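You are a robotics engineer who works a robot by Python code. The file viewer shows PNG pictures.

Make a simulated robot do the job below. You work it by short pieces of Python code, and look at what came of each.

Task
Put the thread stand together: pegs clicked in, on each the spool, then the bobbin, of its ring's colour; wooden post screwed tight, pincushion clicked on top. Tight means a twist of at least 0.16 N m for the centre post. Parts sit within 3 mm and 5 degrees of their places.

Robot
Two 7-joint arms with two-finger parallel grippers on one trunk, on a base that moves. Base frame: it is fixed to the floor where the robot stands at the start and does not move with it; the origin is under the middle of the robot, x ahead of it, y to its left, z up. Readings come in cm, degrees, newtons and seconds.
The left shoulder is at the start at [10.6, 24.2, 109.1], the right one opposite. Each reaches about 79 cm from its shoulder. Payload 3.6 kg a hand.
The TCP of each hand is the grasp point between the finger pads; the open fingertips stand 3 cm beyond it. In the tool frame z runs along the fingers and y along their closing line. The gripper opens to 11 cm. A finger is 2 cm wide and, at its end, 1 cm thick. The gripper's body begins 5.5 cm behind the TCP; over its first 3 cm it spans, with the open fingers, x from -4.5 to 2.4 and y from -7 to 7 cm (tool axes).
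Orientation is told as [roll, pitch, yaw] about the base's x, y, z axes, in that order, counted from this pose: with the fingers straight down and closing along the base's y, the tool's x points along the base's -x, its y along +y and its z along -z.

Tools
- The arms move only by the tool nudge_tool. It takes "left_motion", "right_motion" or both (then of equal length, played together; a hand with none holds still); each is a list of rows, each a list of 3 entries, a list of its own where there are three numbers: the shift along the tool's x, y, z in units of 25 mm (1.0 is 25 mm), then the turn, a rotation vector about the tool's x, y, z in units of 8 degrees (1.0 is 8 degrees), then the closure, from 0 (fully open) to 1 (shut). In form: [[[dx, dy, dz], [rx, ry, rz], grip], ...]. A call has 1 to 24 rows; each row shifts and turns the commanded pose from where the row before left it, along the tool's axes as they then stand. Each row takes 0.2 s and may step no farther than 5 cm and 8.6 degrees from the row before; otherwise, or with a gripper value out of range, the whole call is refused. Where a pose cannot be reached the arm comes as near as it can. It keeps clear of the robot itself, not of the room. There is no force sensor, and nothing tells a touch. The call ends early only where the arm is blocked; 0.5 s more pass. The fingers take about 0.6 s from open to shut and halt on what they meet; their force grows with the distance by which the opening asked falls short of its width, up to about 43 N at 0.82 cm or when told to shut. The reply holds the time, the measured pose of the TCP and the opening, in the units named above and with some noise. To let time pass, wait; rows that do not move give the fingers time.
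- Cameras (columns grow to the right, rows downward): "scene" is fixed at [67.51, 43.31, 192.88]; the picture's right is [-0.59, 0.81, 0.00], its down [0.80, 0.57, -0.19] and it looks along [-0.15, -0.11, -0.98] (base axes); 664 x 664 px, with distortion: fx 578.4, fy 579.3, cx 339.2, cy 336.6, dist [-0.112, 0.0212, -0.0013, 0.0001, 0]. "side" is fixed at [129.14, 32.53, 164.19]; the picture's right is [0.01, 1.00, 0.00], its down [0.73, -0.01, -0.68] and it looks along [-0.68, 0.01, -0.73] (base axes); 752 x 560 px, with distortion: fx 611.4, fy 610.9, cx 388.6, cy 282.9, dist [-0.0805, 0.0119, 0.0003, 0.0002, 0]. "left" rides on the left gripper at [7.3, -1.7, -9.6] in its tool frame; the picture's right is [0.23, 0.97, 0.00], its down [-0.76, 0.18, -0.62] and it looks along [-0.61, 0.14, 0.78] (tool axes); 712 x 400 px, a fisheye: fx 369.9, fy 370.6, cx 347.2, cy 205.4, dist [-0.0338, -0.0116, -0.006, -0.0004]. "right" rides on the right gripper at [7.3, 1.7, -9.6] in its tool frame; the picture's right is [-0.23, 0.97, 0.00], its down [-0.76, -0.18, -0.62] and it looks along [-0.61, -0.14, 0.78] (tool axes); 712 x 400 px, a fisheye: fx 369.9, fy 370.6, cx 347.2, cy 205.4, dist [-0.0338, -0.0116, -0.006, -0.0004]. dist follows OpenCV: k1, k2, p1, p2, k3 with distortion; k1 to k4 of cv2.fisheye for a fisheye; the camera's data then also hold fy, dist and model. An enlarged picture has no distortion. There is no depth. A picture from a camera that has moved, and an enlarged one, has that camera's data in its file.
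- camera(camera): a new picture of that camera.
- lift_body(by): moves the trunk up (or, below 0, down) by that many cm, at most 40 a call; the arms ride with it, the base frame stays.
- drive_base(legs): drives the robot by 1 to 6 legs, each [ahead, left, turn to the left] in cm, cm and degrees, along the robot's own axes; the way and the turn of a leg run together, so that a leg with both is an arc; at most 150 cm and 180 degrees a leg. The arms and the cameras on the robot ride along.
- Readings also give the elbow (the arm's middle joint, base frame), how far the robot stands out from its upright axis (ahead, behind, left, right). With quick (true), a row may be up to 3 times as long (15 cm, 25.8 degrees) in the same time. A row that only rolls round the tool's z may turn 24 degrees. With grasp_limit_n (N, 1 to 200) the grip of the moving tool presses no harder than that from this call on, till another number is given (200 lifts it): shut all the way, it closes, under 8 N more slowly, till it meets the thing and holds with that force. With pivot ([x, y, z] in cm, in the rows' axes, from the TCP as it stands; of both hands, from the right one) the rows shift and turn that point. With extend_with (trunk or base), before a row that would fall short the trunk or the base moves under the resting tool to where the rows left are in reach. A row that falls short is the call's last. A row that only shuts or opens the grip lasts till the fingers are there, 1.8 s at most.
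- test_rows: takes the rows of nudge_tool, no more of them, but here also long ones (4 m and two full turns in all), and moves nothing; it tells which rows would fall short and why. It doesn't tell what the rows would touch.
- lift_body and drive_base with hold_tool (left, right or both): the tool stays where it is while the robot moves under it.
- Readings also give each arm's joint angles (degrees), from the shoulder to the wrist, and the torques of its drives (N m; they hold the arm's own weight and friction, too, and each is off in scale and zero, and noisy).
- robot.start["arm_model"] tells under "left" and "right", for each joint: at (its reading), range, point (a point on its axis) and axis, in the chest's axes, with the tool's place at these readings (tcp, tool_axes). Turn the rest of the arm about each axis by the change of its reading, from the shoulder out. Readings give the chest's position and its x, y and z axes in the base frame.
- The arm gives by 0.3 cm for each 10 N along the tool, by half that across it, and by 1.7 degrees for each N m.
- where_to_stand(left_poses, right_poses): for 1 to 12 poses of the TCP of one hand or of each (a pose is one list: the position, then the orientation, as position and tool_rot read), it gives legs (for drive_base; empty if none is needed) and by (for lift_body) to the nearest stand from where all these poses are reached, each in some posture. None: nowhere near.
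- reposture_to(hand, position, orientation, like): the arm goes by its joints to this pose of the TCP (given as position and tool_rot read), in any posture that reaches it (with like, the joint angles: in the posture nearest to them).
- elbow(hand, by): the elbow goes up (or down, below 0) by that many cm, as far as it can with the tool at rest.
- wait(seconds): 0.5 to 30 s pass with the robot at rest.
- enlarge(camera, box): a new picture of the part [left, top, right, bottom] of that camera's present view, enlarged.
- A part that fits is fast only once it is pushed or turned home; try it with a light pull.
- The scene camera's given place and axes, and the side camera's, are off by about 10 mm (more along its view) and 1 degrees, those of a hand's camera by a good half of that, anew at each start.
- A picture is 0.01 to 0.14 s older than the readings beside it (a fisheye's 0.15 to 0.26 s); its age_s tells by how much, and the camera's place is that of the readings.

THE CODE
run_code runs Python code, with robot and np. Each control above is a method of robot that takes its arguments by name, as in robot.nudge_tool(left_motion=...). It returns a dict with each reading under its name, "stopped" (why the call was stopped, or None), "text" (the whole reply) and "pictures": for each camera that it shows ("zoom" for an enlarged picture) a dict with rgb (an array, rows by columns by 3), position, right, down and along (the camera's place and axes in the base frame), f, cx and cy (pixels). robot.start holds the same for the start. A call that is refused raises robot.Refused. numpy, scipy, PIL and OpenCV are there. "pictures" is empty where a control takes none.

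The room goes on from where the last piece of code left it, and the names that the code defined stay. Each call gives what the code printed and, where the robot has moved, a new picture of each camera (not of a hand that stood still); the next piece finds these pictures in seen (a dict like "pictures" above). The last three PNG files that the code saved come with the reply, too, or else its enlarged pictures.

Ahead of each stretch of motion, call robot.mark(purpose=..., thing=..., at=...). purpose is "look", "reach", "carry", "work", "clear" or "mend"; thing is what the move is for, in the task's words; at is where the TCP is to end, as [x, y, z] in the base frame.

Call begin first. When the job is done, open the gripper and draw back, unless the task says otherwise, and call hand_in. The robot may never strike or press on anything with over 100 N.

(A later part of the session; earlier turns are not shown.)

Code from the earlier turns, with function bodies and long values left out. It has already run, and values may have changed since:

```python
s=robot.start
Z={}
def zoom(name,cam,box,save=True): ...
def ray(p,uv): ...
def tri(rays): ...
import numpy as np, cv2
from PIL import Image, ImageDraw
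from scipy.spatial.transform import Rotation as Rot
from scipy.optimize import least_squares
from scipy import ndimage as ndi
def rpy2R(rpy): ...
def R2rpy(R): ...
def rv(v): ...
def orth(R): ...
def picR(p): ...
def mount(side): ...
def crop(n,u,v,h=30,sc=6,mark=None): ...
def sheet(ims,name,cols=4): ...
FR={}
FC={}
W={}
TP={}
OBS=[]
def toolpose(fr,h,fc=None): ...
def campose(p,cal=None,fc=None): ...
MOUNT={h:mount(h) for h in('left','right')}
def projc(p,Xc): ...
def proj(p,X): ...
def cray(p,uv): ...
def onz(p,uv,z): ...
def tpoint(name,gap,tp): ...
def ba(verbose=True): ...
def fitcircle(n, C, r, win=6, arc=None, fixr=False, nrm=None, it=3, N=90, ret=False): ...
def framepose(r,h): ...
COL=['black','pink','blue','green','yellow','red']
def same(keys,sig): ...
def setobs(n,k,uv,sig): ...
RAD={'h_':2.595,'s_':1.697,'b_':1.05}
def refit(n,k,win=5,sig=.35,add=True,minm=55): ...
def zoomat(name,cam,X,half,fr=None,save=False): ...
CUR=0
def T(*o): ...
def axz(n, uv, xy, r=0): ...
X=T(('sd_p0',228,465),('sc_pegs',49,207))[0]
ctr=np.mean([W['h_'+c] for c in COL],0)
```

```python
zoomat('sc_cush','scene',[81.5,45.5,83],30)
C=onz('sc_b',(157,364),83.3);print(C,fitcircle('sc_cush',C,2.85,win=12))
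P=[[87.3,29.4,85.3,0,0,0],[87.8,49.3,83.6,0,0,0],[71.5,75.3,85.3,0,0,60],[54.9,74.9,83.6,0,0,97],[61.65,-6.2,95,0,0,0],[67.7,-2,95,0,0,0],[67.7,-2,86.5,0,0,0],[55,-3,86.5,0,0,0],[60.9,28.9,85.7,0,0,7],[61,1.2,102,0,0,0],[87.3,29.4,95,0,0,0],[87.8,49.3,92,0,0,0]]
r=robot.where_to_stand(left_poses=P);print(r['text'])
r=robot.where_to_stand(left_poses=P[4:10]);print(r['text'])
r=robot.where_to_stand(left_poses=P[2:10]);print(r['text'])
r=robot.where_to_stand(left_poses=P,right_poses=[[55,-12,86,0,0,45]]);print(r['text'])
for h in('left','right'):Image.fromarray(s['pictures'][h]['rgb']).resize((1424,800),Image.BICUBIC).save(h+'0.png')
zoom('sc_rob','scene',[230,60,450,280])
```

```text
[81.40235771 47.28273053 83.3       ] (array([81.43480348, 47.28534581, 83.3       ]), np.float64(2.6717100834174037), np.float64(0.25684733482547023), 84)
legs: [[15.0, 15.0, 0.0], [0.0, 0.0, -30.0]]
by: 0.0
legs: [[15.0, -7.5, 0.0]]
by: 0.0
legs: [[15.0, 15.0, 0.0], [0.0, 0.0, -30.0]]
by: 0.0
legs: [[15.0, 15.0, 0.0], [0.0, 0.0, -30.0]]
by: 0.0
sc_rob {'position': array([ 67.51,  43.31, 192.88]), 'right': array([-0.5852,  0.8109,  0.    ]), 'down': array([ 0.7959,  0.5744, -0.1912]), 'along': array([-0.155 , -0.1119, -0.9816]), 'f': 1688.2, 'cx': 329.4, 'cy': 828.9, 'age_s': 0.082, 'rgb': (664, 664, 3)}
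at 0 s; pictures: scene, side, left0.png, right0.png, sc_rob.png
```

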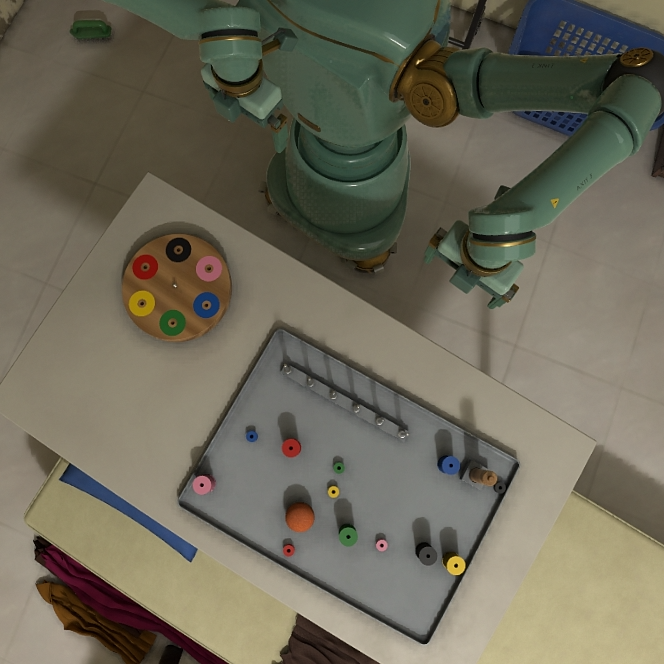

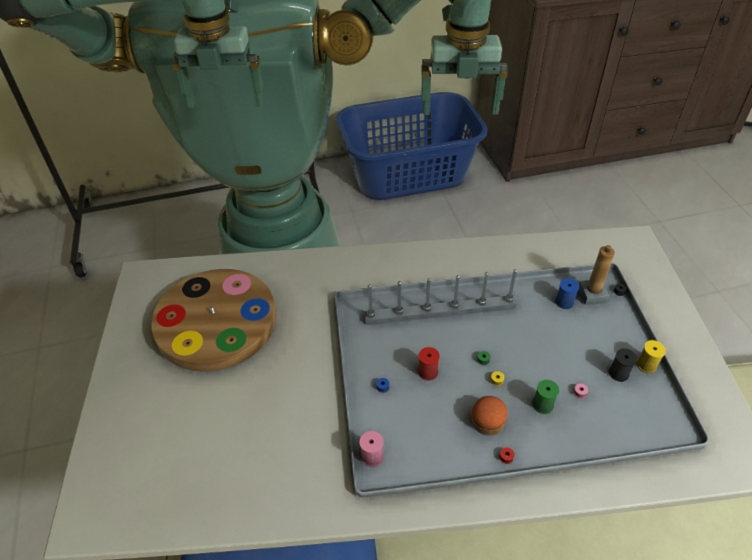

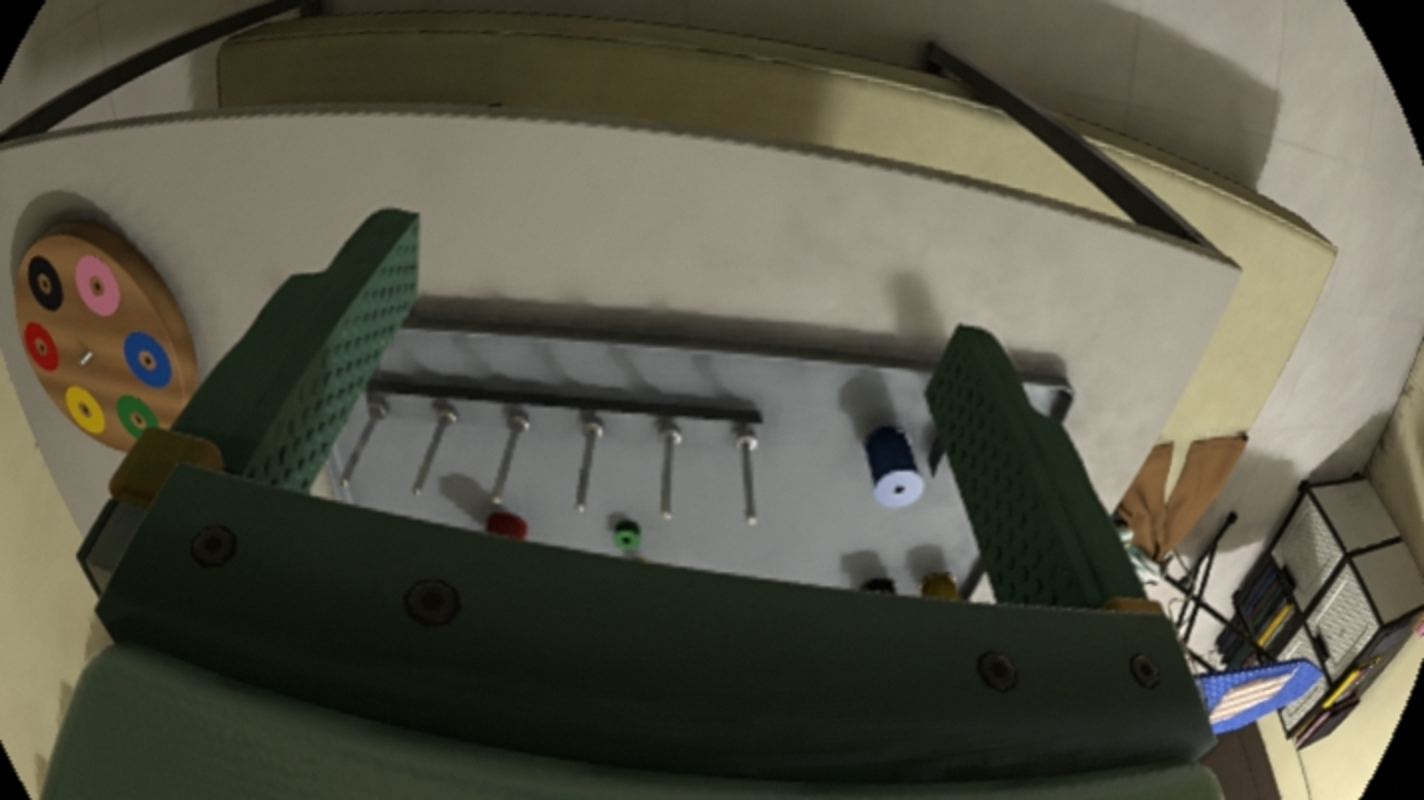

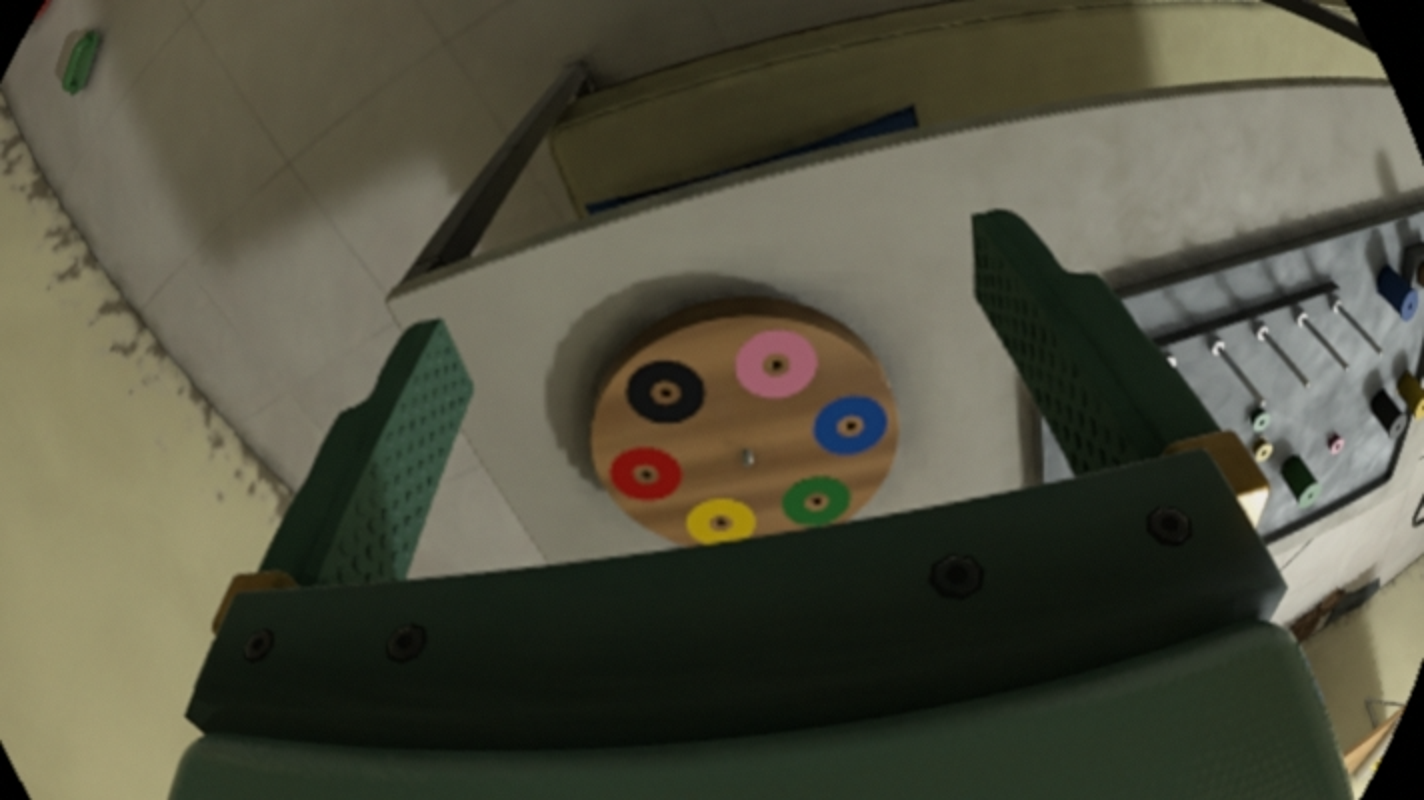

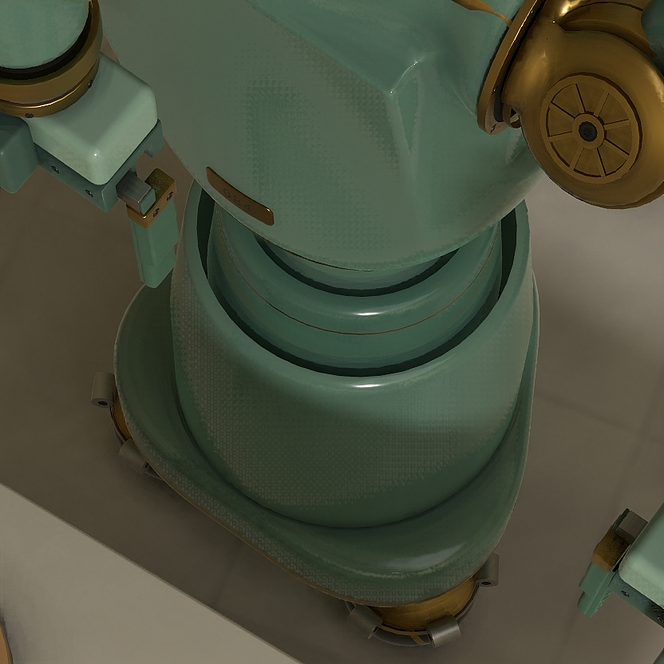

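```python
AM=s['arm_model']
def fk(h,q,ch):
    m=AM[h];R=np.eye(3);t=np.zeros(3);pts=[];axs=[]
    for i in range(7):
        a=np.array(m['axis'][i]);p=np.array(m['point'][i]);pts.append(R@p+t);axs.append(R@a)
        Ri=rv(a/np.linalg.norm(a)*np.radians(q[i]-m['at'][i]));t=R@(p-Ri@p)+t;R=R@Ri
    Rc,tc=ch
    return Rc@R@np.array(m['tool_axes']).T,Rc@(R@np.array(m['tcp'])+t)+tc,np.array(pts)@Rc.T+tc,np.array(axs)@Rc.T
def chest(r):return np.array(r['chest axes']).T,np.array(r['chest position'])
def ik(h,pos,R,ch,q0):
    rg=np.array(AM[h]['range'])
    def f(q):
        Rt,t,_,_=fk(h,q,ch);return np.r_[t-pos,20*Rot.from_matrix(R@Rt.T).as_rotvec(),.003*(q-q0)]
    so=least_squares(f,np.clip(q0,rg[:,0]+3.1,rg[:,1]-3.1),bounds=(rg[:,0]+3,rg[:,1]-3));return so.x,np.linalg.norm(so.fun[:6])
def chest_at(x,y,th):
    Rc,tc=chest(s);Rz=rv([0,0,np.radians(th)]);return Rz@Rc,Rz@(tc-[.16,.2,0])+[x,y,0]
PP=P+[[55.7,69.5,92,0,0,0],[54.9,74.9,83.6,0,0,-83],[57.3,64.1,85.5,0,0,-83],[57.8,53.7,85.7,0,0,7],[60.9,28.9,98,0,0,7]]
for st in [(15,15,-30),(16,17,-30),(17,18,-25)]:
    ch=chest_at(*st);print(st,fk('left',AM['left']['at'],ch)[2][1].round(1))
    for p in PP:
        q,e=ik('left',np.array(p[:3]),rpy2R(p[3:]),ch,np.array(AM['left']['at']));print('  ',p,q.round(0),round(e,2),fk('left',q,ch)[2][3].round(0))
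L0=dict(s['pictures']['left'],cam='left',fr=0);Rr0=dict(s['pictures']['right'],cam='right',fr=0);Sc0=dict(s['pictures']['scene'],cam='scene',fr=0)
print('bench corner',tri([cray(L0,(110,22)),cray(Rr0,(275,70))]))
print('leg foot',tri([cray(L0,(157,4)),cray(Rr0,(290,34))]))
print('wheels',onz('sc_rob',(430,642),6),onz('sc_rob',(130,465),6),onz('sc_rob',(340,597),18))
```

```text
(15, 15, -30) [ 36.1  30.6 109.1]
   [87.3, 29.4, 85.3, 0, 0, 0] [-41. 139.   8.  74. 158. -61.  41.] 0.0 [ 65.  38. 120.]
   [87.8, 49.3, 83.6, 0, 0, 0] [  57.   72.  -34.   58.  110. -112.   46.] 0.01 [ 59.  51. 102.]
   [71.5, 75.3, 85.3, 0, 0, 60] [ 36. 105. -74.  48. 161. -78.  46.] 0.0 [ 51.  58. 114.]
   [54.9, 74.9, 83.6, 0, 0, 97] [  48.  126. -106.   84.  161.  -50.   65.] 0.0 [ 41.  59. 122.]
   [61.65, -6.2, 95, 0, 0, 0] [-63. 144.  83. 111. 125. -88. 130.] 6.5 [ 67.  31. 115.]
   [67.7, -2, 95, 0, 0, 0] [-63. 144.  82. 101. 129. -97. 124.] 3.17 [ 67.  31. 115.]
   [67.7, -2, 86.5, 0, 0, 0] [-63. 144.  68. 104. 118. -77. 117.] 4.14 [ 67.  31. 114.]
   [55, -3, 86.5, 0, 0, 0] [-63. 144.  70. 123. 111. -74. 136.] 6.35 [ 67.  31. 114.]
   [60.9, 28.9, 85.7, 0, 0, 7] [ 24.  93. -22. 141. 112. -96. 117.] 0.26 [ 54.  56. 110.]
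   [61, 1.2, 102, 0, 0, 0] [ -58.  144.   90.  111.  144. -112.  142.] 1.55 [ 66.  32. 118.]
   [87.3, 29.4, 95, 0, 0, 0] [-29. 138.   9.  74. 161. -76.  47.] 0.0 [ 62.  39. 124.]
   [87.8, 49.3, 92, 0, 0, 0] [  68.   73.  -33.   59.  117. -131.   57.] 0.01 [ 60.  51. 105.]
   [55.7, 69.5, 92, 0, 0, 0] [ 77. 141. -89.  99. 133. -85.   9.] 0.0 [ 30.  60. 119.]
   [54.9, 74.9, 83.6, 0, 0, -83] [ 104.  136. -102.   84.  119.  -93.  -78.] 0.01 [ 30.  61. 109.]
   [57.3, 64.1, 85.5, 0, 0, -83] [ 89. 137. -97. 108. 119. -83. -59.] 0.01 [ 30.  61. 114.]
   [57.8, 53.7, 85.7, 0, 0, 7] [ 54. 135. -84. 127. 116. -53.  40.] 0.01 [ 37.  58. 125.]
   [60.9, 28.9, 98, 0, 0, 7] [ 22. 135. -11. 140. 141. -68.  88.] 0.0 [ 47.  50. 131.]
(16, 17, -30) [ 37.1  32.6 109.1]
   [87.3, 29.4, 85.3, 0, 0, 0] [-41. 140.   8.  77. 157. -59.  43.] 0.0 [ 65.  39. 121.]
   [87.8, 49.3, 83.6, 0, 0, 0] [  53.   73.  -32.   65.  111. -112.   51.] 0.01 [ 59.  54. 103.]
   [71.5, 75.3, 85.3, 0, 0, 60] [ 33. 110. -76.  59. 161. -70.  47.] 0.0 [ 51.  60. 117.]
   [54.9, 74.9, 83.6, 0, 0, 97] [  44.  129. -105.   91.  161.  -44.   64.] 0.0 [ 42.  60. 124.]
   [61.65, -6.2, 95, 0, 0, 0] [-63. 144.  83. 112. 123. -84. 129.] 8.07 [ 68.  33. 115.]
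   [67.7, -2, 95, 0, 0, 0] [-63. 144.  82. 103. 127. -93. 124.] 4.63 [ 68.  33. 115.]
   [67.7, -2, 86.5, 0, 0, 0] [-63. 144.  68. 105. 116. -75. 118.] 5.59 [ 68.  33. 114.]
   [55, -3, 86.5, 0, 0, 0] [-63. 144.  70. 124. 110. -70. 136.] 7.99 [ 68.  33. 114.]
   [60.9, 28.9, 85.7, 0, 0, 7] [-11. 115.   3. 141. 107. -68. 113.] 0.82 [ 58.  53. 120.]
   [61, 1.2, 102, 0, 0, 0] [ -58.  144.   90.  112.  141. -107.  140.] 3.1 [ 67.  34. 118.]
   [87.3, 29.4, 95, 0, 0, 0] [-28. 140.   9.  77. 161. -74.  49.] 0.0 [ 63.  40. 125.]
   [87.8, 49.3, 92, 0, 0, 0] [  65.   74.  -32.   66.  120. -131.   62.] 0.01 [ 60.  54. 105.]
   [55.7, 69.5, 92, 0, 0, 0] [ 78. 144. -89. 105. 132. -85.  13.] 0.0 [ 29.  61. 119.]
   [54.9, 74.9, 83.6, 0, 0, -83] [ 104.  140. -102.   91.  118.  -94.  -74.] 0.01 [ 29.  63. 108.]
   [57.3, 64.1, 85.5, 0, 0, -83] [ 89. 139. -98. 114. 117. -83. -56.] 0.01 [ 30.  63. 114.]
   [57.8, 53.7, 85.7, 0, 0, 7] [ 55. 136. -84. 132. 112. -53.  46.] 0.01 [ 38.  60. 125.]
   [60.9, 28.9, 98, 0, 0, 7] [ 17. 140.  -6. 141. 143. -63.  88.] 0.2 [ 49.  50. 133.]
(17, 18, -25) [ 36.6  35.4 109.1]
   [87.3, 29.4, 85.3, 0, 0, 0] [-47. 144.  20.  75. 152. -64.  51.] 0.0 [ 66.  41. 119.]
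   [87.8, 49.3, 83.6, 0, 0, 0] [  62.   65.  -37.   66.  109. -117.   56.] 0.01 [ 60.  55. 101.]
   [71.5, 75.3, 85.3, 0, 0, 60] [ 23. 111. -61.  67. 154. -68.  53.] 0.0 [ 49.  63. 118.]
   [54.9, 74.9, 83.6, 0, 0, 97] [ 33. 128. -94.  97. 161. -39.  64.] 0.0 [ 43.  62. 125.]
   [61.65, -6.2, 95, 0, 0, 0] [-63. 144.  82. 115. 118. -75. 124.] 12.06 [ 67.  39. 115.]
   [67.7, -2, 95, 0, 0, 0] [-63. 144.  82. 107. 122. -83. 119.] 8.65 [ 67.  39. 115.]
   [67.7, -2, 86.5, 0, 0, 0] [-63. 144.  69. 109. 112. -67. 115.] 9.65 [ 67.  39. 114.]
   [55, -3, 86.5, 0, 0, 0] [-63. 144.  71. 126. 107. -63. 131.] 11.76 [ 67.  39. 114.]
   [60.9, 28.9, 85.7, 0, 0, 7] [-23. 130.  15. 141. 105. -56. 116.] 0.1 [ 60.  50. 124.]
   [61, 1.2, 102, 0, 0, 0] [-58. 144.  90. 114. 135. -96. 133.] 6.87 [ 67.  39. 117.]
   [87.3, 29.4, 95, 0, 0, 0] [-35. 144.  20.  75. 158. -77.  54.] 0.0 [ 63.  42. 124.]
   [87.8, 49.3, 92, 0, 0, 0] [-29. 127.   5.  68. 157. -77.  30.] 0.0 [ 61.  51. 121.]
   [55.7, 69.5, 92, 0, 0, 0] [ 71. 140. -84. 110. 132. -79.  15.] 0.0 [ 29.  63. 121.]
   [54.9, 74.9, 83.6, 0, 0, -83] [  93.  134. -102.   97.  119.  -83.  -73.] 0.01 [ 29.  66. 112.]
   [57.3, 64.1, 85.5, 0, 0, -83] [ 77. 133. -92. 119. 117. -73. -54.] 0.01 [ 32.  65. 118.]
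   [57.8, 53.7, 85.7, 0, 0, 7] [ 49. 130. -74. 135. 109. -54.  54.] 0.01 [ 39.  63. 124.]
   [60.9, 28.9, 98, 0, 0, 7] [  7. 144.   7. 140. 145. -59.  89.] 0.0 [ 50.  49. 134.]
bench corner (array([ 49.67397444, -19.48281965,  29.19958249]), [np.float64(0.4829355916155841), np.float64(0.482935591615581)])
leg foot (array([ 47.77659956, -18.73674522,   0.17393633]), [np.float64(1.4552950576539656), np.float64(1.4552950576539259)])
Traceback (most recent call last):
  File "code16", line 26, in <module>
    print('wheels',onz('sc_rob',(430,642),6),onz('sc_rob',(130,465),6),onz('sc_rob',(340,597),18))
                   ~~~^^^^^^^^^^^^^^^^^^^^^^
KeyError: 'cam'
at 0 s; pictures: none, as the robot has not moved
```

```python
Z['sc_rob'].update(cam='scene',fr=0)
print('wheels',onz('sc_rob',(430,642),6),onz('sc_rob',(130,465),6),onz('sc_rob',(340,597),18),onz('sc_rob',(490,575),6))
for uv in [(110,8),(200,8),(300,13),(400,32)]:print('bench',onz(L0,uv,8).round(1))
for uv in [(125,22),(200,17),(300,23),(400,41)]:print('benchtop',onz(L0,uv,29).round(1))
for st in [(15,15,-30),(15,16,-25)]:
    ch=chest_at(*st);print(st,fk('left',AM['left']['at'],ch)[2][1].round(1))
    for p in PP:
        q,e=ik('left',np.array(p[:3]),rpy2R(p[3:]),ch,np.array([110,35,-70,90,130,-110,60.]));print('  ',p,q.round(0),round(e,2),fk('left',q,ch)[2][3].round(0))
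print(fk('left',AM['left']['at'],chest(s))[2].round(1))
print(fk('left',[90,0,0,2,0,0,0],chest(s))[2].round(1),fk('left',[90,0,0,2,0,0,0],chest(s))[1])
```

```text
wheels [14.00715194 22.66584045  6.        ] [ 17.65729819 -17.79721505   6.        ] [19.12140115 13.24773256 18.        ] [ 3.37077147 23.53311484  6.        ]
bench [ 49.  -34.6   8. ]
bench [48.6  1.3  8. ]
bench [46.5 32.9  8. ]
bench [45.6 63.2  8. ]
benchtop [ 49.3 -13.9  29. ]
benchtop [47.1  9.6 29. ]
benchtop [45.4 35.4 29. ]
benchtop [44.5 60.1 29. ]
(15, 15, -30) [ 36.1  30.6 109.1]
   [87.3, 29.4, 85.3, 0, 0, 0] [  93.   64.  -82.   74.  119. -104.   73.] 0.0 [ 63.  46. 106.]
   [87.8, 49.3, 83.6, 0, 0, 0] [ 88.  77. -82.  58. 121. -98.  40.] 0.0 [ 59.  52. 107.]
   [71.5, 75.3, 85.3, 0, 0, 60] [  99.  104. -101.   48.  130.  -95.   62.] 0.0 [ 48.  60. 109.]
   [54.9, 74.9, 83.6, 0, 0, 97] [  99.  135. -103.   84.  122.  -88.  100.] 0.0 [ 31.  61. 110.]
   [61.65, -6.2, 95, 0, 0, 0] [ 119.   19. -100.   94.  135. -101.  134.] 0.0 [ 65.  22. 116.]
   [67.7, -2, 95, 0, 0, 0] [ 116.   28.  -98.   93.  134. -105.  127.] 0.0 [ 67.  27. 115.]
   [67.7, -2, 86.5, 0, 0, 0] [ 103.   28.  -95.   93.  120. -101.  126.] 0.0 [ 67.  27. 108.]
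   [55, -3, 86.5, 0, 0, 0] [ 107.   21. -100.  111.  119.  -96.  149.] 0.0 [ 66.  23. 110.]
   [60.9, 28.9, 85.7, 0, 0, 7] [  92.   91.  -89.  141.  113. -100.  118.] 0.26 [ 54.  57. 109.]
   [61, 1.2, 102, 0, 0, 0] [ 132.   31. -102.  107.  146. -104.  135.] 0.0 [ 65.  30. 122.]
   [87.3, 29.4, 95, 0, 0, 0] [ 106.   64.  -83.   74.  130. -122.   82.] 0.0 [ 64.  46. 110.]
   [87.8, 49.3, 92, 0, 0, 0] [  98.   78.  -78.   59.  125. -116.   50.] 0.0 [ 59.  52. 109.]
   [55.7, 69.5, 92, 0, 0, 0] [ 114.  140.  -86.   99.  129. -127.   33.] 0.0 [ 29.  61. 105.]
   [54.9, 74.9, 83.6, 0, 0, -83] [ 136.  140.  -94.   84.  110. -130.  -64.] 0.01 [31. 59. 97.]
   [57.3, 64.1, 85.5, 0, 0, -83] [ 134.  142.  -99.  108.  121. -136.  -37.] 0.01 [30. 59. 97.]
   [57.8, 53.7, 85.7, 0, 0, 7] [104. 136. -99. 127. 115. -99.  59.] 0.0 [ 30.  61. 109.]
   [60.9, 28.9, 98, 0, 0, 7] [ 107.   90.  -74.  140.  151. -128.  135.] 0.0 [ 54.  56. 110.]
(15, 16, -25) [ 34.6  33.4 109.1]
   [87.3, 29.4, 85.3, 0, 0, 0] [  94.   53.  -82.   68.  118. -106.   73.] 0.0 [ 63.  46. 106.]
   [87.8, 49.3, 83.6, 0, 0, 0] [  89.   68.  -79.   55.  118. -101.   44.] 0.0 [ 59.  53. 106.]
   [71.5, 75.3, 85.3, 0, 0, 60] [ 94.  99. -95.  54. 128. -95.  68.] 0.0 [ 46.  63. 109.]
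   [54.9, 74.9, 83.6, 0, 0, 97] [  96.  130. -102.   90.  121.  -86.  105.] 0.0 [ 29.  64. 111.]
   [61.65, -6.2, 95, 0, 0, 0] [ 118.   10.  -99.   85.  136. -102.  131.] 0.0 [ 63.  23. 116.]
   [67.7, -2, 95, 0, 0, 0] [ 115.   18.  -97.   83.  135. -106.  123.] 0.0 [ 65.  27. 115.]
   [67.7, -2, 86.5, 0, 0, 0] [ 103.   18.  -95.   84.  121. -102.  122.] 0.0 [ 65.  27. 108.]
   [55, -3, 86.5, 0, 0, 0] [ 107.   13. -100.  103.  120.  -96.  144.] 0.0 [ 64.  24. 110.]
   [60.9, 28.9, 85.7, 0, 0, 7] [  93.   79.  -89.  138.  114. -103.  123.] 0.0 [ 55.  57. 108.]
   [61, 1.2, 102, 0, 0, 0] [ 130.   22. -101.   99.  146. -104.  132.] 0.0 [ 63.  30. 122.]
   [87.3, 29.4, 95, 0, 0, 0] [ 106.   53.  -84.   68.  130. -121.   81.] 0.0 [ 64.  45. 110.]
   [87.8, 49.3, 92, 0, 0, 0] [  99.   69.  -78.   57.  124. -117.   52.] 0.0 [ 59.  53. 109.]
   [55.7, 69.5, 92, 0, 0, 0] [ 111.  134.  -88.  103.  129. -122.   37.] 0.0 [ 28.  64. 107.]
   [54.9, 74.9, 83.6, 0, 0, -83] [ 132.  135. -101.   90.  113. -122.  -61.] 0.01 [29. 63. 99.]
   [57.3, 64.1, 85.5, 0, 0, -83] [ 125.  134. -103.  112.  118. -121.  -38.] 0.01 [ 29.  63. 101.]
   [57.8, 53.7, 85.7, 0, 0, 7] [101. 126. -98. 129. 114. -97.  65.] 0.0 [ 31.  65. 110.]
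   [60.9, 28.9, 98, 0, 0, 7] [ 118.   78.  -86.  136.  147. -124.  135.] 0.0 [ 55.  57. 111.]
[[ 10.6  17.5 109.1]
 [ 10.6  24.3 109.1]
 [  8.4  31.5 114.6]
 [  6.2  48.9 127.9]
 [ 15.7  49.2 129.3]
 [ 34.9  45.1 128.3]
 [ 34.9  45.1 122.8]]
[[ 10.6  17.5 109.1]
 [ 10.6  24.3 109.1]
 [ 19.7  24.3 106.9]
 [ 41.6  24.3 104.4]
 [ 50.   24.3  99.7]
 [ 69.2  24.3  95.6]
 [ 74.5  24.3  94.5]] [87.74415595 24.26698281 91.65180023]
at 0 s; pictures: none, as the robot has not moved
```

```python
th=np.radians(-26);A=np.array([[np.sin(th),-(1-np.cos(th))],[1-np.cos(th),np.sin(th)]])/th
al=np.linalg.solve(A,[15-.16,16-.2]);print(al)
robot.mark(purpose='reach',thing='first peg',at=[60.9,28.9,85.8])
r=robot.drive_base(legs=[[float(al[0]),float(al[1]),-26.0]])
print(r['text']);print(r['pictures'].keys());LAST=r
```

```text
[10.99955932 18.89502427]
time: 2.0
left_position: [65.75, 41.01, 109.22]
left_tool_rot: [0.0, 0.2, -25.9]
left_finger_gap: 10.99
left_joint angles: [35.7, 128.9, -11.8, 114.7, 161.7, -105.6, 45.5]
left_joint torques: [3.72, 8.61, 4.74, -3.48, 0.1, 0.24, 0.14]
left_elbow: [41.53, 56.95, 127.86]
right_position: [47.47, 3.79, 111.16]
right_tool_rot: [0.0, 0.0, -25.9]
right_finger_gap: 10.96
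right_joint angles: [142.9, 7.3, -87.5, 101.7, 163.9, -108.2, 129.6]
right_joint torques: [9.63, 2.96, 5.07, -3.53, 0.0, -0.03, 0.05]
right_elbow: [35.04, -22.4, 129.16]
trunk travel left (down, up): [-20.9, 55.4]
robot x, y, heading: [14.57, 15.78, -25.7]
stands out: [42.4, 32.4, 56.0, 31.1]
chest position: [22.4, 11.96, 109.57]
chest axes: [[0.8727, -0.4244, -0.2414], [0.4374, 0.8993, 0.0002], [0.217, -0.1058, 0.9704]]
dict_keys([])
at 2 s; pictures: scene, right, left, side
```

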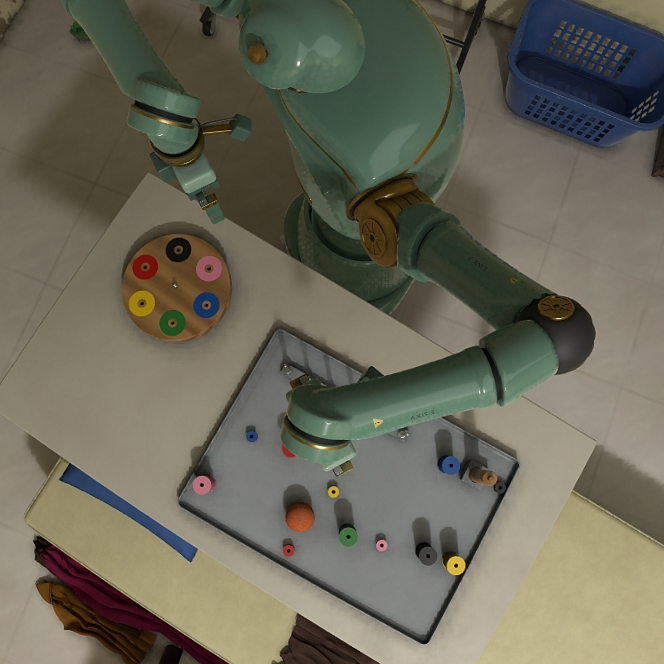

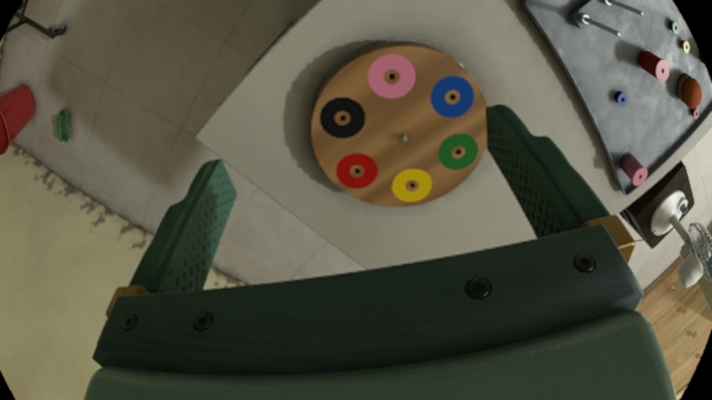

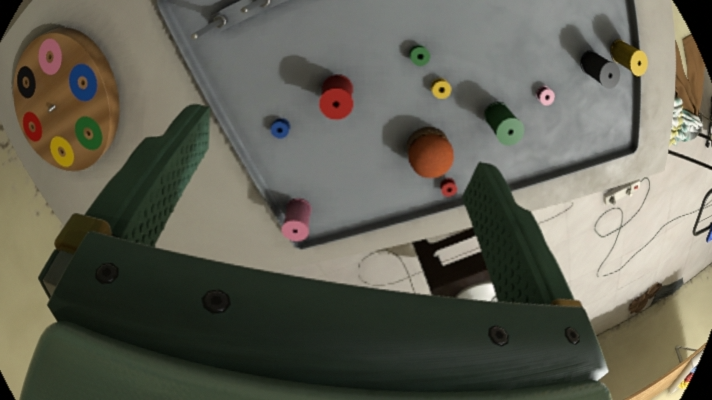

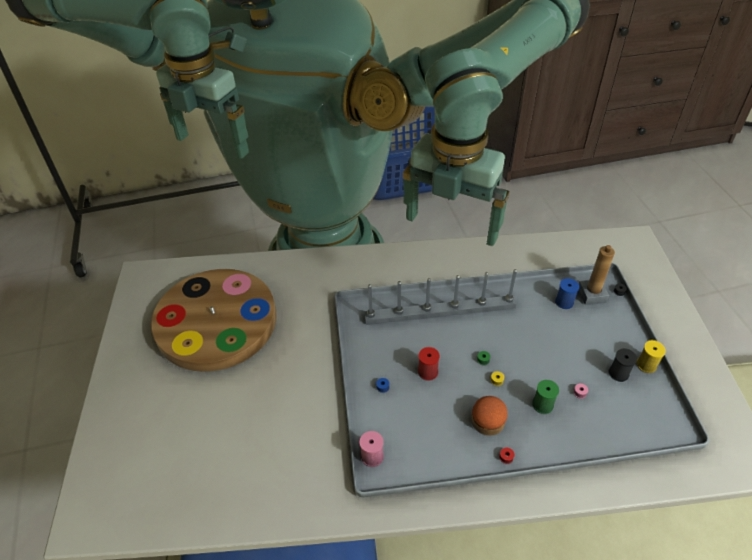

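```python
DIFF=[]
def newframe(r,hands=('left','right')):
    global CUR,LAST
    CUR+=1;LAST=r;FR[CUR]={}
    for h in('left','right'):
        R,t,g=framepose(r,h)
        p=robot.camera(camera=h)['pictures'][h];p['cam']=h;p['fr']=CUR;Z['%s%d'%(h,CUR)]=p
        Rm,tm=MOUNT[h];Rt=picR(p)@Rm.T;t2=p['position']-Rt@tm
        DIFF.append((h,CUR,R.T@(t2-t),np.degrees(Rot.from_matrix(R.T@Rt).as_rotvec())))
        FR[CUR][h]=(orth(R+Rt),(t+t2)/2,g if g<10.9 else 11.0)
    return CUR
newframe(r);print(DIFF)
def lookat(cam,k,half=None,win=7,sig=.5,add=True,minm=55):
    p0=dict(s['pictures'][cam],cam=cam,fr=CUR);R,t=campose(p0);D=np.linalg.norm(W[k]-t)
    if half is None:half=max(p0['f']*RAD[k[:2]]*1.8/D,50 if cam in MOUNT else 45)
    n='%s%d_%s'%(cam,CUR,k);zoomat(n,cam,W[k],half)
    C,e,m=refit(n,k,win=win,sig=sig,add=add,minm=minm);return n,C,e,m
for cam,ks in [('right',['h_'+c for c in COL]+['b_blue','s_red','s_pink']),('left',['h_'+c for c in COL]+['s_red','s_pink','s_green','s_black','s_yellow','b_blue','b_green','b_yellow','b_pink','b_red'])]:
    for k in ks:
        n,C,e,m=lookat(cam,k,win=9);print(n,(C-W[k]).round(2),round(e,2),m,Z[n]['f'])
zoomat('sd1_lh','side',FR[1]['left'][1]+[0,0,4],60,save=True)
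zoomat('sd1_rh','side',FR[1]['right'][1]+[0,0,4],60,save=True)
zoomat('sc1_rh','scene',FR[1]['right'][1]+[0,0,4],60,save=True)
```

```text
[('left', 1, array([-0.03121354, -0.10145084,  0.02604863]), array([-0.02671168, -0.06637087, -0.01616966])), ('right', 1, array([-0.03179005,  0.19558494, -0.16200782]), array([-0.03146552,  0.05558788,  0.0746663 ]))]
right1_h_black [-0.09 -0.07  0.  ] 0.25 90 2433.0
right1_h_pink [-0.1  -0.06  0.  ] 0.24 90 2165.3
right1_h_blue [-0.08 -0.05  0.  ] 0.24 90 2119.2
right1_h_green [-0.08 -0.06  0.  ] 0.24 90 2235.2
right1_h_yellow [-0.08 -0.07  0.  ] 0.23 90 2486.2
right1_h_red [-0.07 -0.07  0.  ] 0.25 90 2562.2
right1_b_blue [-0.06 -0.03  0.  ] 0.23 66 899.9
right1_s_red [-0.09 -0.03  0.  ] 0.45 64 384.9
right1_s_pink [-0.02 -0.    0.  ] 0.28 80 963.5
left1_h_black [-0.11  0.02  0.  ] 0.26 90 374.9
left1_h_pink [-0.12  0.    0.  ] 0.01 90 393.3
left1_h_blue [-0.11 -0.01  0.  ] 0.24 90 916.9
left1_h_green [-0.11 -0.01  0.  ] 0.24 90 1140.8
left1_h_yellow [-0.11 -0.02  0.  ] 0.01 90 961.8
left1_h_red [-0.11  0.01  0.  ] 0.24 90 797.2
left1_s_red [-0.09 -0.04  0.  ] 0.24 89 2371.5
left1_s_pink [-0.04 -0.05  0.  ] 0.25 79 2513.7
left1_s_green [-0.07 -0.01  0.  ] 0.21 48 1874.9
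left1_s_black [-0.09 -0.01  0.  ] 0.23 65 909.7
left1_s_yellow [-0.11 -0.04  0.  ] 0.01 89 387.2
left1_b_blue [-0.07 -0.04  0.  ] 0.23 86 2382.2
left1_b_green [-0.09 -0.02  0.  ] 0.03 87 1974.8
left1_b_yellow [-0.07 -0.02  0.  ] 0.24 90 2113.6
left1_b_pink [-0.08 -0.01  0.  ] 0.23 90 1495.0
left1_b_red [-0.04 -0.01  0.  ] 0.25 86 2354.0
at 2 s; pictures: sd1_lh.png, sd1_rh.png, sc1_rh.png
```

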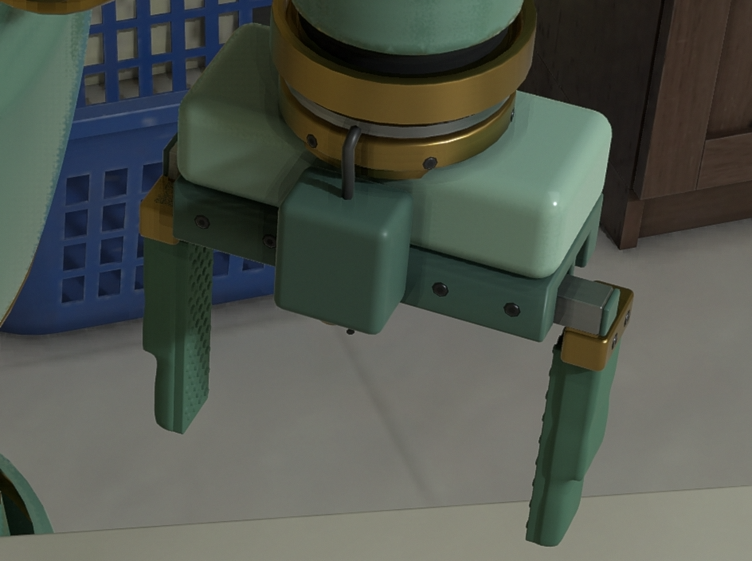

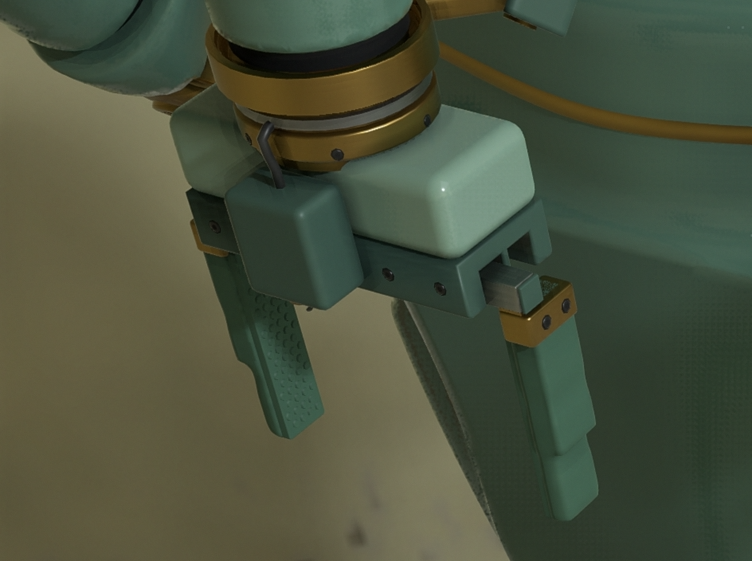

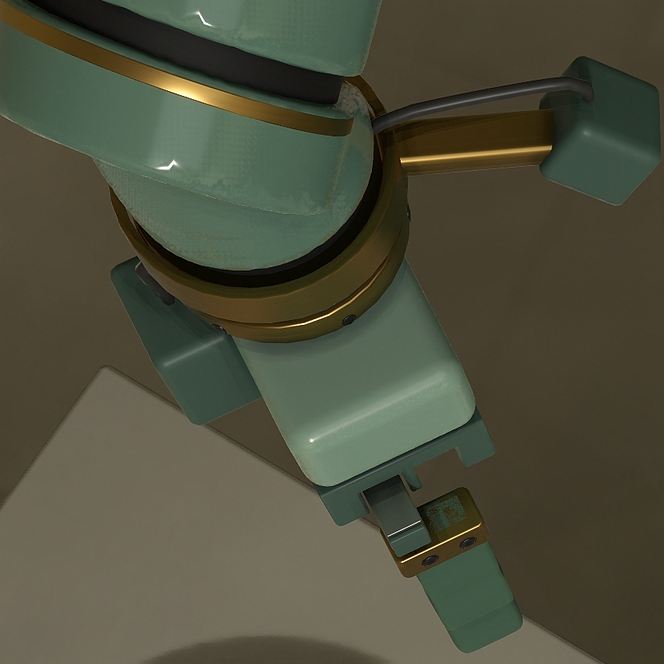

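```python
lib3=r'''
def fitcircle(n,C,r,win=6,arc=None,fixr=False,ax=None,it=3,N=90,show=False):
    p=Z[n]
    if '_im' not in p:p['_im']=ndi.gaussian_filter(p['rgb'].astype(np.float32)**.8,(.8,.8,0))
    im=p['_im'];C=np.array(C,float);ax=np.eye(3) if ax is None else ax;e1,e2=ax[:,0],ax[:,1]
    th=np.linspace(0,2*np.pi,N,endpoint=False) if arc is None else np.concatenate([np.radians(np.linspace(a,b,N//len(arc))) for a,b in arc])
    cs=lambda t:np.outer(np.cos(t),e1)+np.outer(np.sin(t),e2)
    U=cs(th);Rc,tc=campose(p);pr=lambda X:projc(p,(X-tc)@Rc)
    for k in range(it):
        w=win if k==0 else max(2.5,win/(1+k))
        a=pr(C+r*U);T=pr(C+r*cs(th+.01))-a
        nn=np.c_[T[:,1],-T[:,0]];nn/=np.linalg.norm(nn,axis=1)[:,None]
        ss=np.arange(-w-.5,w+.51,.25);P=a[:,None]+ss[None,:,None]*nn[:,None]
        v=np.stack([ndi.map_coordinates(im[...,c],[P[...,1],P[...,0]],order=1,mode='nearest') for c in range(3)],-1)
        g=np.linalg.norm(v[:,4:]-v[:,:-4],axis=2);g=ndi.gaussian_filter1d(g,2,axis=1);sm=ss[2:-2]
        j=g.argmax(1);gm=g.max(1);ok=(j>0)&(j<len(sm)-1)&(gm>.15*np.percentile(gm,80))&(a[:,0]>3)&(a[:,1]>3)&(a[:,0]<im.shape[1]-4)&(a[:,1]<im.shape[0]-4)
        jj=np.clip(j,1,len(sm)-2);I=np.arange(len(j));g0,g1,g2=g[I,jj-1],g[I,jj],g[I,jj+1]
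        E=a+(sm[jj]+.25*np.clip(.5*(g0-g2)/np.minimum(g0-2*g1+g2,-1e-9),-1,1))[:,None]*nn
        if ok.sum()<6:return C,r,9,0
        def f(x):
            rr=r if fixr else x[2]
            return (((pr(C+x[0]*e1+x[1]*e2+rr*U)-E)*nn).sum(1))[ok]
        so=least_squares(f,np.r_[0,0,r],loss='soft_l1',f_scale=1)
        so=least_squares(f,so.x,loss='cauchy',f_scale=.5)
        C=C+so.x[0]*e1+so.x[1]*e2;r=r if fixr else so.x[2]
    del p['_im']
    return C,r,np.median(np.abs(so.fun)),int((np.abs(so.fun)<1).sum())
def over(n,circles=(),pts=(),lines=(),gam=1,box=None,sc=1):
    a=Z[n]['rgb'].astype(float);im=Image.fromarray((255*(a/255)**gam).astype('uint8'))
    x0=y0=0
    if box:im=im.crop(box);x0,y0=box[:2]
    if sc!=1:im=im.resize((int(im.width*sc),int(im.height*sc)),Image.BICUBIC)
    d=ImageDraw.Draw(im);tf=lambda q:(q-[x0,y0]+.5)*sc-.5
    for c in circles:
        ax=c[2] if len(c)>2 else np.eye(3);t=np.linspace(0,2*np.pi,60)
        for u,v in tf(proj(n,c[0]+c[1]*(np.outer(np.cos(t),ax[:,0])+np.outer(np.sin(t),ax[:,1])))):d.point((round(u),round(v)),fill=(0,255,255))
    for X in pts:
        u,v=tf(proj(n,X))[0];d.line([u-4,v,u+4,v],fill=(255,0,255));d.line([u,v-4,u,v+4],fill=(255,0,255))
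    for A,B in lines:
        for u,v in tf(proj(n,np.linspace(A,B,40))):d.point((round(u),round(v)),fill=(255,255,0))
    return im
'''
exec(lib3)
for o in list(OBS):
    n,k=o[:2]
    if isinstance(k,str) and k[:2] in RAD and Z[n]['fr']==1 and Z[n]['f']<500:OBS.remove(o)
for n,h,k,u,v in [('sd1_lh','left','s0',202,222),('sd1_lh','left','s2',440.5,289),('sd1_lh','left','s3',512.5,309.5),('sd1_lh','left','F--',182,433),('sd1_lh','left','F-+',526,540),('sd1_rh','right','s0',214.5,227),('sd1_rh','right','s2',388,274),('sd1_rh','right','s3',440,288.5),('sd1_rh','right','F--',289,438),('sd1_rh','right','F+-',324,412)]:
    OBS.append((n,(h,k),u,v,1.2))
sol=ba()
for k in ['h_black','h_blue','h_yellow','peg0','peg5','s_pink','b_red','b_black']:print(k,W[k].round(2))
print(TP)
for d in DIFF:print(d[0],d[1],'pic-read (base)',(FR[d[1]][d[0]][0]@d[2]).round(3),'corr',FC[(d[1],d[0])][3:].round(3))
```

```text
cost 31.47839292011255 n 142
side [-0.28 -0.49  0.07] [-0.39  0.58 -0.46]
scene [-1.28  0.94 -0.8 ] [ 0.13 -1.39  0.58]
left [ 0.13 -0.41 -0.06] [ 0.2   0.12 -0.01]
right [ 0.67  0.04 -0.51] [-0.26  0.35 -0.25]
(0, 'left') [-0.05 -0.01  0.  ] [ 0.003 -0.046  0.028]
(0, 'right') [-0.01 -0.02  0.02] [-0.085  0.003 -0.043]
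(1, 'left') [ 0.01 -0.01  0.02] [ 0.028 -0.002  0.005]
(1, 'right') [ 0.    0.05 -0.03] [0.053 0.052 0.011]
h_black [54.89 -3.07 82.77]
h_blue [60.31  8.52 82.77]
h_yellow [67.63 -1.97 82.78]
peg0 [60.86 28.91 89.37]
peg5 [57.73 53.68 89.38]
s_pink [87.28 29.36 84.97]
b_red [87.75 49.29 81.56]
b_black [54.86 74.87 81.57]
{'F': array([0.9656068 , 0.05184213, 3.00068497]), 's0': array([-2.28924702, -4.59169891, -6.34660714]), 's1': array([-2.28467377, -2.50070621, -6.34378041]), 's2': array([-2.28433308,  2.50578928, -6.34467204]), 's3': array([-2.29242421,  4.5878817 , -6.34948933])}
left 1 pic-read (base) [-0.016 -0.105 -0.026] corr [ 0.028 -0.002  0.005]
right 1 pic-read (base) [0.114 0.162 0.162] corr [0.053 0.052 0.011]
at 2 s; pictures: none, as the robot has not moved
```

```python
lib4=r'''
CMD={};GR={'left':0.,'right':0.}
def g_of(gap):return float(np.clip(1-gap/11.0,0,1))
def WP(p,rpy=None,gap=None,v=22,r=0):
    return dict(p=np.array(p,float),R=None if rpy is None else (rpy2R(rpy) if np.ndim(rpy)==1 else np.array(rpy)),g=None if gap is None else g_of(gap),v=v,r=r)
def plan(h,wps,acc=45,nrows=None,wmax=38):
    R,t=CMD[h];Rs=[R];Ps=[t];Gs=[GR[h]]
    for w in wps:
        Ps.append(w['p']);Rs.append(Rs[-1] if w['R'] is None else w['R']);Gs.append(Gs[-1] if w['g'] is None else w['g'])
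    ro=[np.zeros(3)]
    for a in Rs[1:]:
        q=Rot.from_matrix(a@R.T).as_rotvec();n=np.linalg.norm(q)
        if n>1e-6:
            q2=q*(1-2*np.pi/n)
            if np.linalg.norm(q2-ro[-1])<np.linalg.norm(q-ro[-1]):q=q2
        ro.append(q)
    K=np.c_[Ps,ro,Gs];D=[];V=[];n=len(K);prev=K[0]
    for i in range(1,n):
        w=wps[i-1];l1=np.linalg.norm(K[i,:3]-K[i-1,:3])
        if i<n-1 and w['r']>0:
            l2=np.linalg.norm(K[i+1,:3]-K[i,:3]);r1,r2=(w['r'],w['r'])
            f1=min(r1/max(l1,1e-6),1 if i==1 or wps[i-2]['r']==0 else .5);f2=min(r2/max(l2,1e-6),1 if i==n-2 or wps[i]['r']==0 else .5)
            A=K[i]+(K[i-1]-K[i])*f1;B=K[i]+(K[i+1]-K[i])*f2
            for u in np.linspace(0,1,60,endpoint=False):D.append(prev+(A-prev)*u);V.append(w['v'])
            for u in np.linspace(0,1,40,endpoint=False):D.append((1-u)**2*A+2*u*(1-u)*K[i]+u*u*B);V.append(max(w['v'],wps[i]['v']))
            prev=B
        else:
            for u in np.linspace(0,1,60,endpoint=False):D.append(prev+(K[i]-prev)*u);V.append(w['v'])
            prev=K[i]
    D.append(K[-1]);V.append(V[-1]);D=np.array(D);V=np.array(V,float)
    dl=np.linalg.norm(np.diff(D[:,:3],axis=0),axis=1);dr=np.degrees(np.linalg.norm(np.diff(D[:,3:6],axis=0),axis=1))
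    ds=np.maximum(np.maximum(dl,dr*22/wmax),1e-6);V[0]=min(V[0],3);V[-1]=min(V[-1],2)
    for i in range(1,len(V)):V[i]=min(V[i],np.sqrt(V[i-1]**2+2*acc*ds[i-1]))
    for i in range(len(V)-2,-1,-1):V[i]=min(V[i],np.sqrt(V[i+1]**2+2*acc*ds[i]))
    T=np.r_[0,np.cumsum(ds/((V[1:]+V[:-1])/2))];m=max(int(np.ceil(T[-1]/.2-1e-6)),1,nrows or 0)
    S=np.array([np.interp(np.linspace(0,T[-1],m+1)[1:],T,D[:,j]) for j in range(7)]).T
    return [(rv(x[3:6])@R,x[:3],float(np.clip(x[6],0,1))) for x in S]
def torows(h,poses):
    R,t=CMD[h];rows=[]
    for R2,t2,g in poses:
        rows.append([[round(float(a),5) for a in R.T@(t2-t)/2.5],[round(float(a),5) for a in np.degrees(Rot.from_matrix(R.T@R2).as_rotvec())/8],round(g,4)]);R,t=R2,t2
    return rows
def test(**pl):
    r=robot.test_rows(**{h+'_motion':torows(h,p[:24]) for h,p in pl.items()});print(r['text']);return r
def run(left=None,right=None,quiet=False,**kw):
    pl={h:p for h,p in(('left',left),('right',right)) if p};n=len(list(pl.values())[0]);k=int(np.ceil(n/24));st=int(np.ceil(n/k))
    for i in range(0,n,st):
        r=robot.nudge_tool(**{h+'_motion':torows(h,p[i:i+st]) for h,p in pl.items()},**kw)
        for h,p in pl.items():q=p[i:i+st][-1];CMD[h]=(q[0],q[1].copy());GR[h]=q[2]
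        if r['stopped']:print('STOPPED',r['text']);break
    newframe(r)
    for h in pl:
        R,t,g=FR[CUR][h]
        if not quiet:print(h,'t',r['time'],'pos',t.round(2),'err',(t-CMD[h][1]).round(2),'rpy',R2rpy(R).round(1),'gap',r[h+'_finger_gap'],'q',r[h+'_joint angles'],'tq',r[h+'_joint torques'])
    extra=[l for l in r['text'].split('\n') if l.split(':')[0] not in r]
    if extra:print(extra)
    return r
def hold(h,gap,n=1):return [(CMD[h][0],CMD[h][1],g_of(gap))]*n
def mark(p,th,at):robot.mark(purpose=p,thing=th,at=[round(float(a),1) for a in at])
'''
exec(lib4)
for h in('left','right'):CMD[h]=toolpose(1,h);print(R2rpy(CMD[h][0]),CMD[h][1])
ctr=np.mean([W['h_'+c] for c in COL],0)
for pos,rpy in [([44,-21,103],[0,-20,45]),([46,-22,101],[0,-25,50]),([46,-21,100],[0,-28,48])]:
    FR['x']={'right':(rpy2R(rpy),np.array(pos,float),11)};p=dict(s['pictures']['right'],cam='right',fr='x')
    print(pos,rpy,campose(p)[1].round(1),proj(p,[W['h_'+c] for c in COL]+[W['h_'+c]+[0,0,9] for c in COL]+[ctr+[0,0,13]]).round(0).tolist())
    q,e=ik('right',np.array(pos),rpy2R(rpy),chest(LAST),np.array(LAST['right_joint angles']));print(q.round(),e,fk('right',q,chest(LAST))[2].round()[[1,3,5]])
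pg=W['peg0']
pl=plan('left',[WP([pg[0],pg[1],96],[0,0,7],2.6,r=6),WP([pg[0],pg[1],89.5],v=12)])
pr_=plan('right',[WP([46,-15,109],[0,-15,25],r=10),WP([46,-22,101],[0,-25,50])])
print(len(pl),len(pr_));test(left=pl);test(right=pr_)
```

```text
[ 2.25747035e-02  1.65542569e-01 -2.58764325e+01] [ 65.76957192  40.95533756 109.21189133]
[-3.21150592e-03  7.42240477e-02 -2.59661221e+01] [ 47.58010357   3.92272219 111.2518214 ]
[44, -21, 103] [0, -20, 45] [ 35.8 -27.2 109.9] [[419.0, 135.0], [466.0, 154.0], [455.0, 189.0], [407.0, 207.0], [362.0, 196.0], [362.0, 160.0], [437.0, 204.0], [487.0, 218.0], [470.0, 248.0], [417.0, 265.0], [369.0, 258.0], [370.0, 228.0], [431.0, 272.0]]
[ 103.   61.  -63.  127.  142. -110.   34.] 0.006241186547318579 [[ 14. -11. 109.]
 [ 18. -42. 110.]
 [ 39. -26. 121.]]
[46, -22, 101] [0, -25, 50] [ 38.  -29.3 107. ] [[422.0, 125.0], [466.0, 146.0], [449.0, 179.0], [398.0, 194.0], [354.0, 182.0], [359.0, 147.0], [441.0, 200.0], [486.0, 214.0], [464.0, 241.0], [408.0, 255.0], [362.0, 248.0], [369.0, 221.0], [428.0, 266.0]]
[  99.   62.  -66.  123.  137. -101.   18.] 0.006895679559177764 [[ 14. -11. 109.]
 [ 17. -42. 109.]
 [ 41. -28. 118.]]
[46, -21, 100] [0, -28, 48] [ 37.5 -28.3 105.4] [[422.0, 114.0], [469.0, 133.0], [452.0, 166.0], [400.0, 183.0], [355.0, 172.0], [358.0, 138.0], [442.0, 193.0], [490.0, 205.0], [467.0, 231.0], [411.0, 246.0], [363.0, 241.0], [368.0, 215.0], [431.0, 259.0]]
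[101.  65. -71. 126. 132. -92.  16.] 0.007166438064701721 [[ 14. -11. 109.]
 [ 16. -42. 109.]
 [ 40. -28. 117.]]
8 13
every row is in reach
every row is in reach
at 2 s; pictures: scene, side
```

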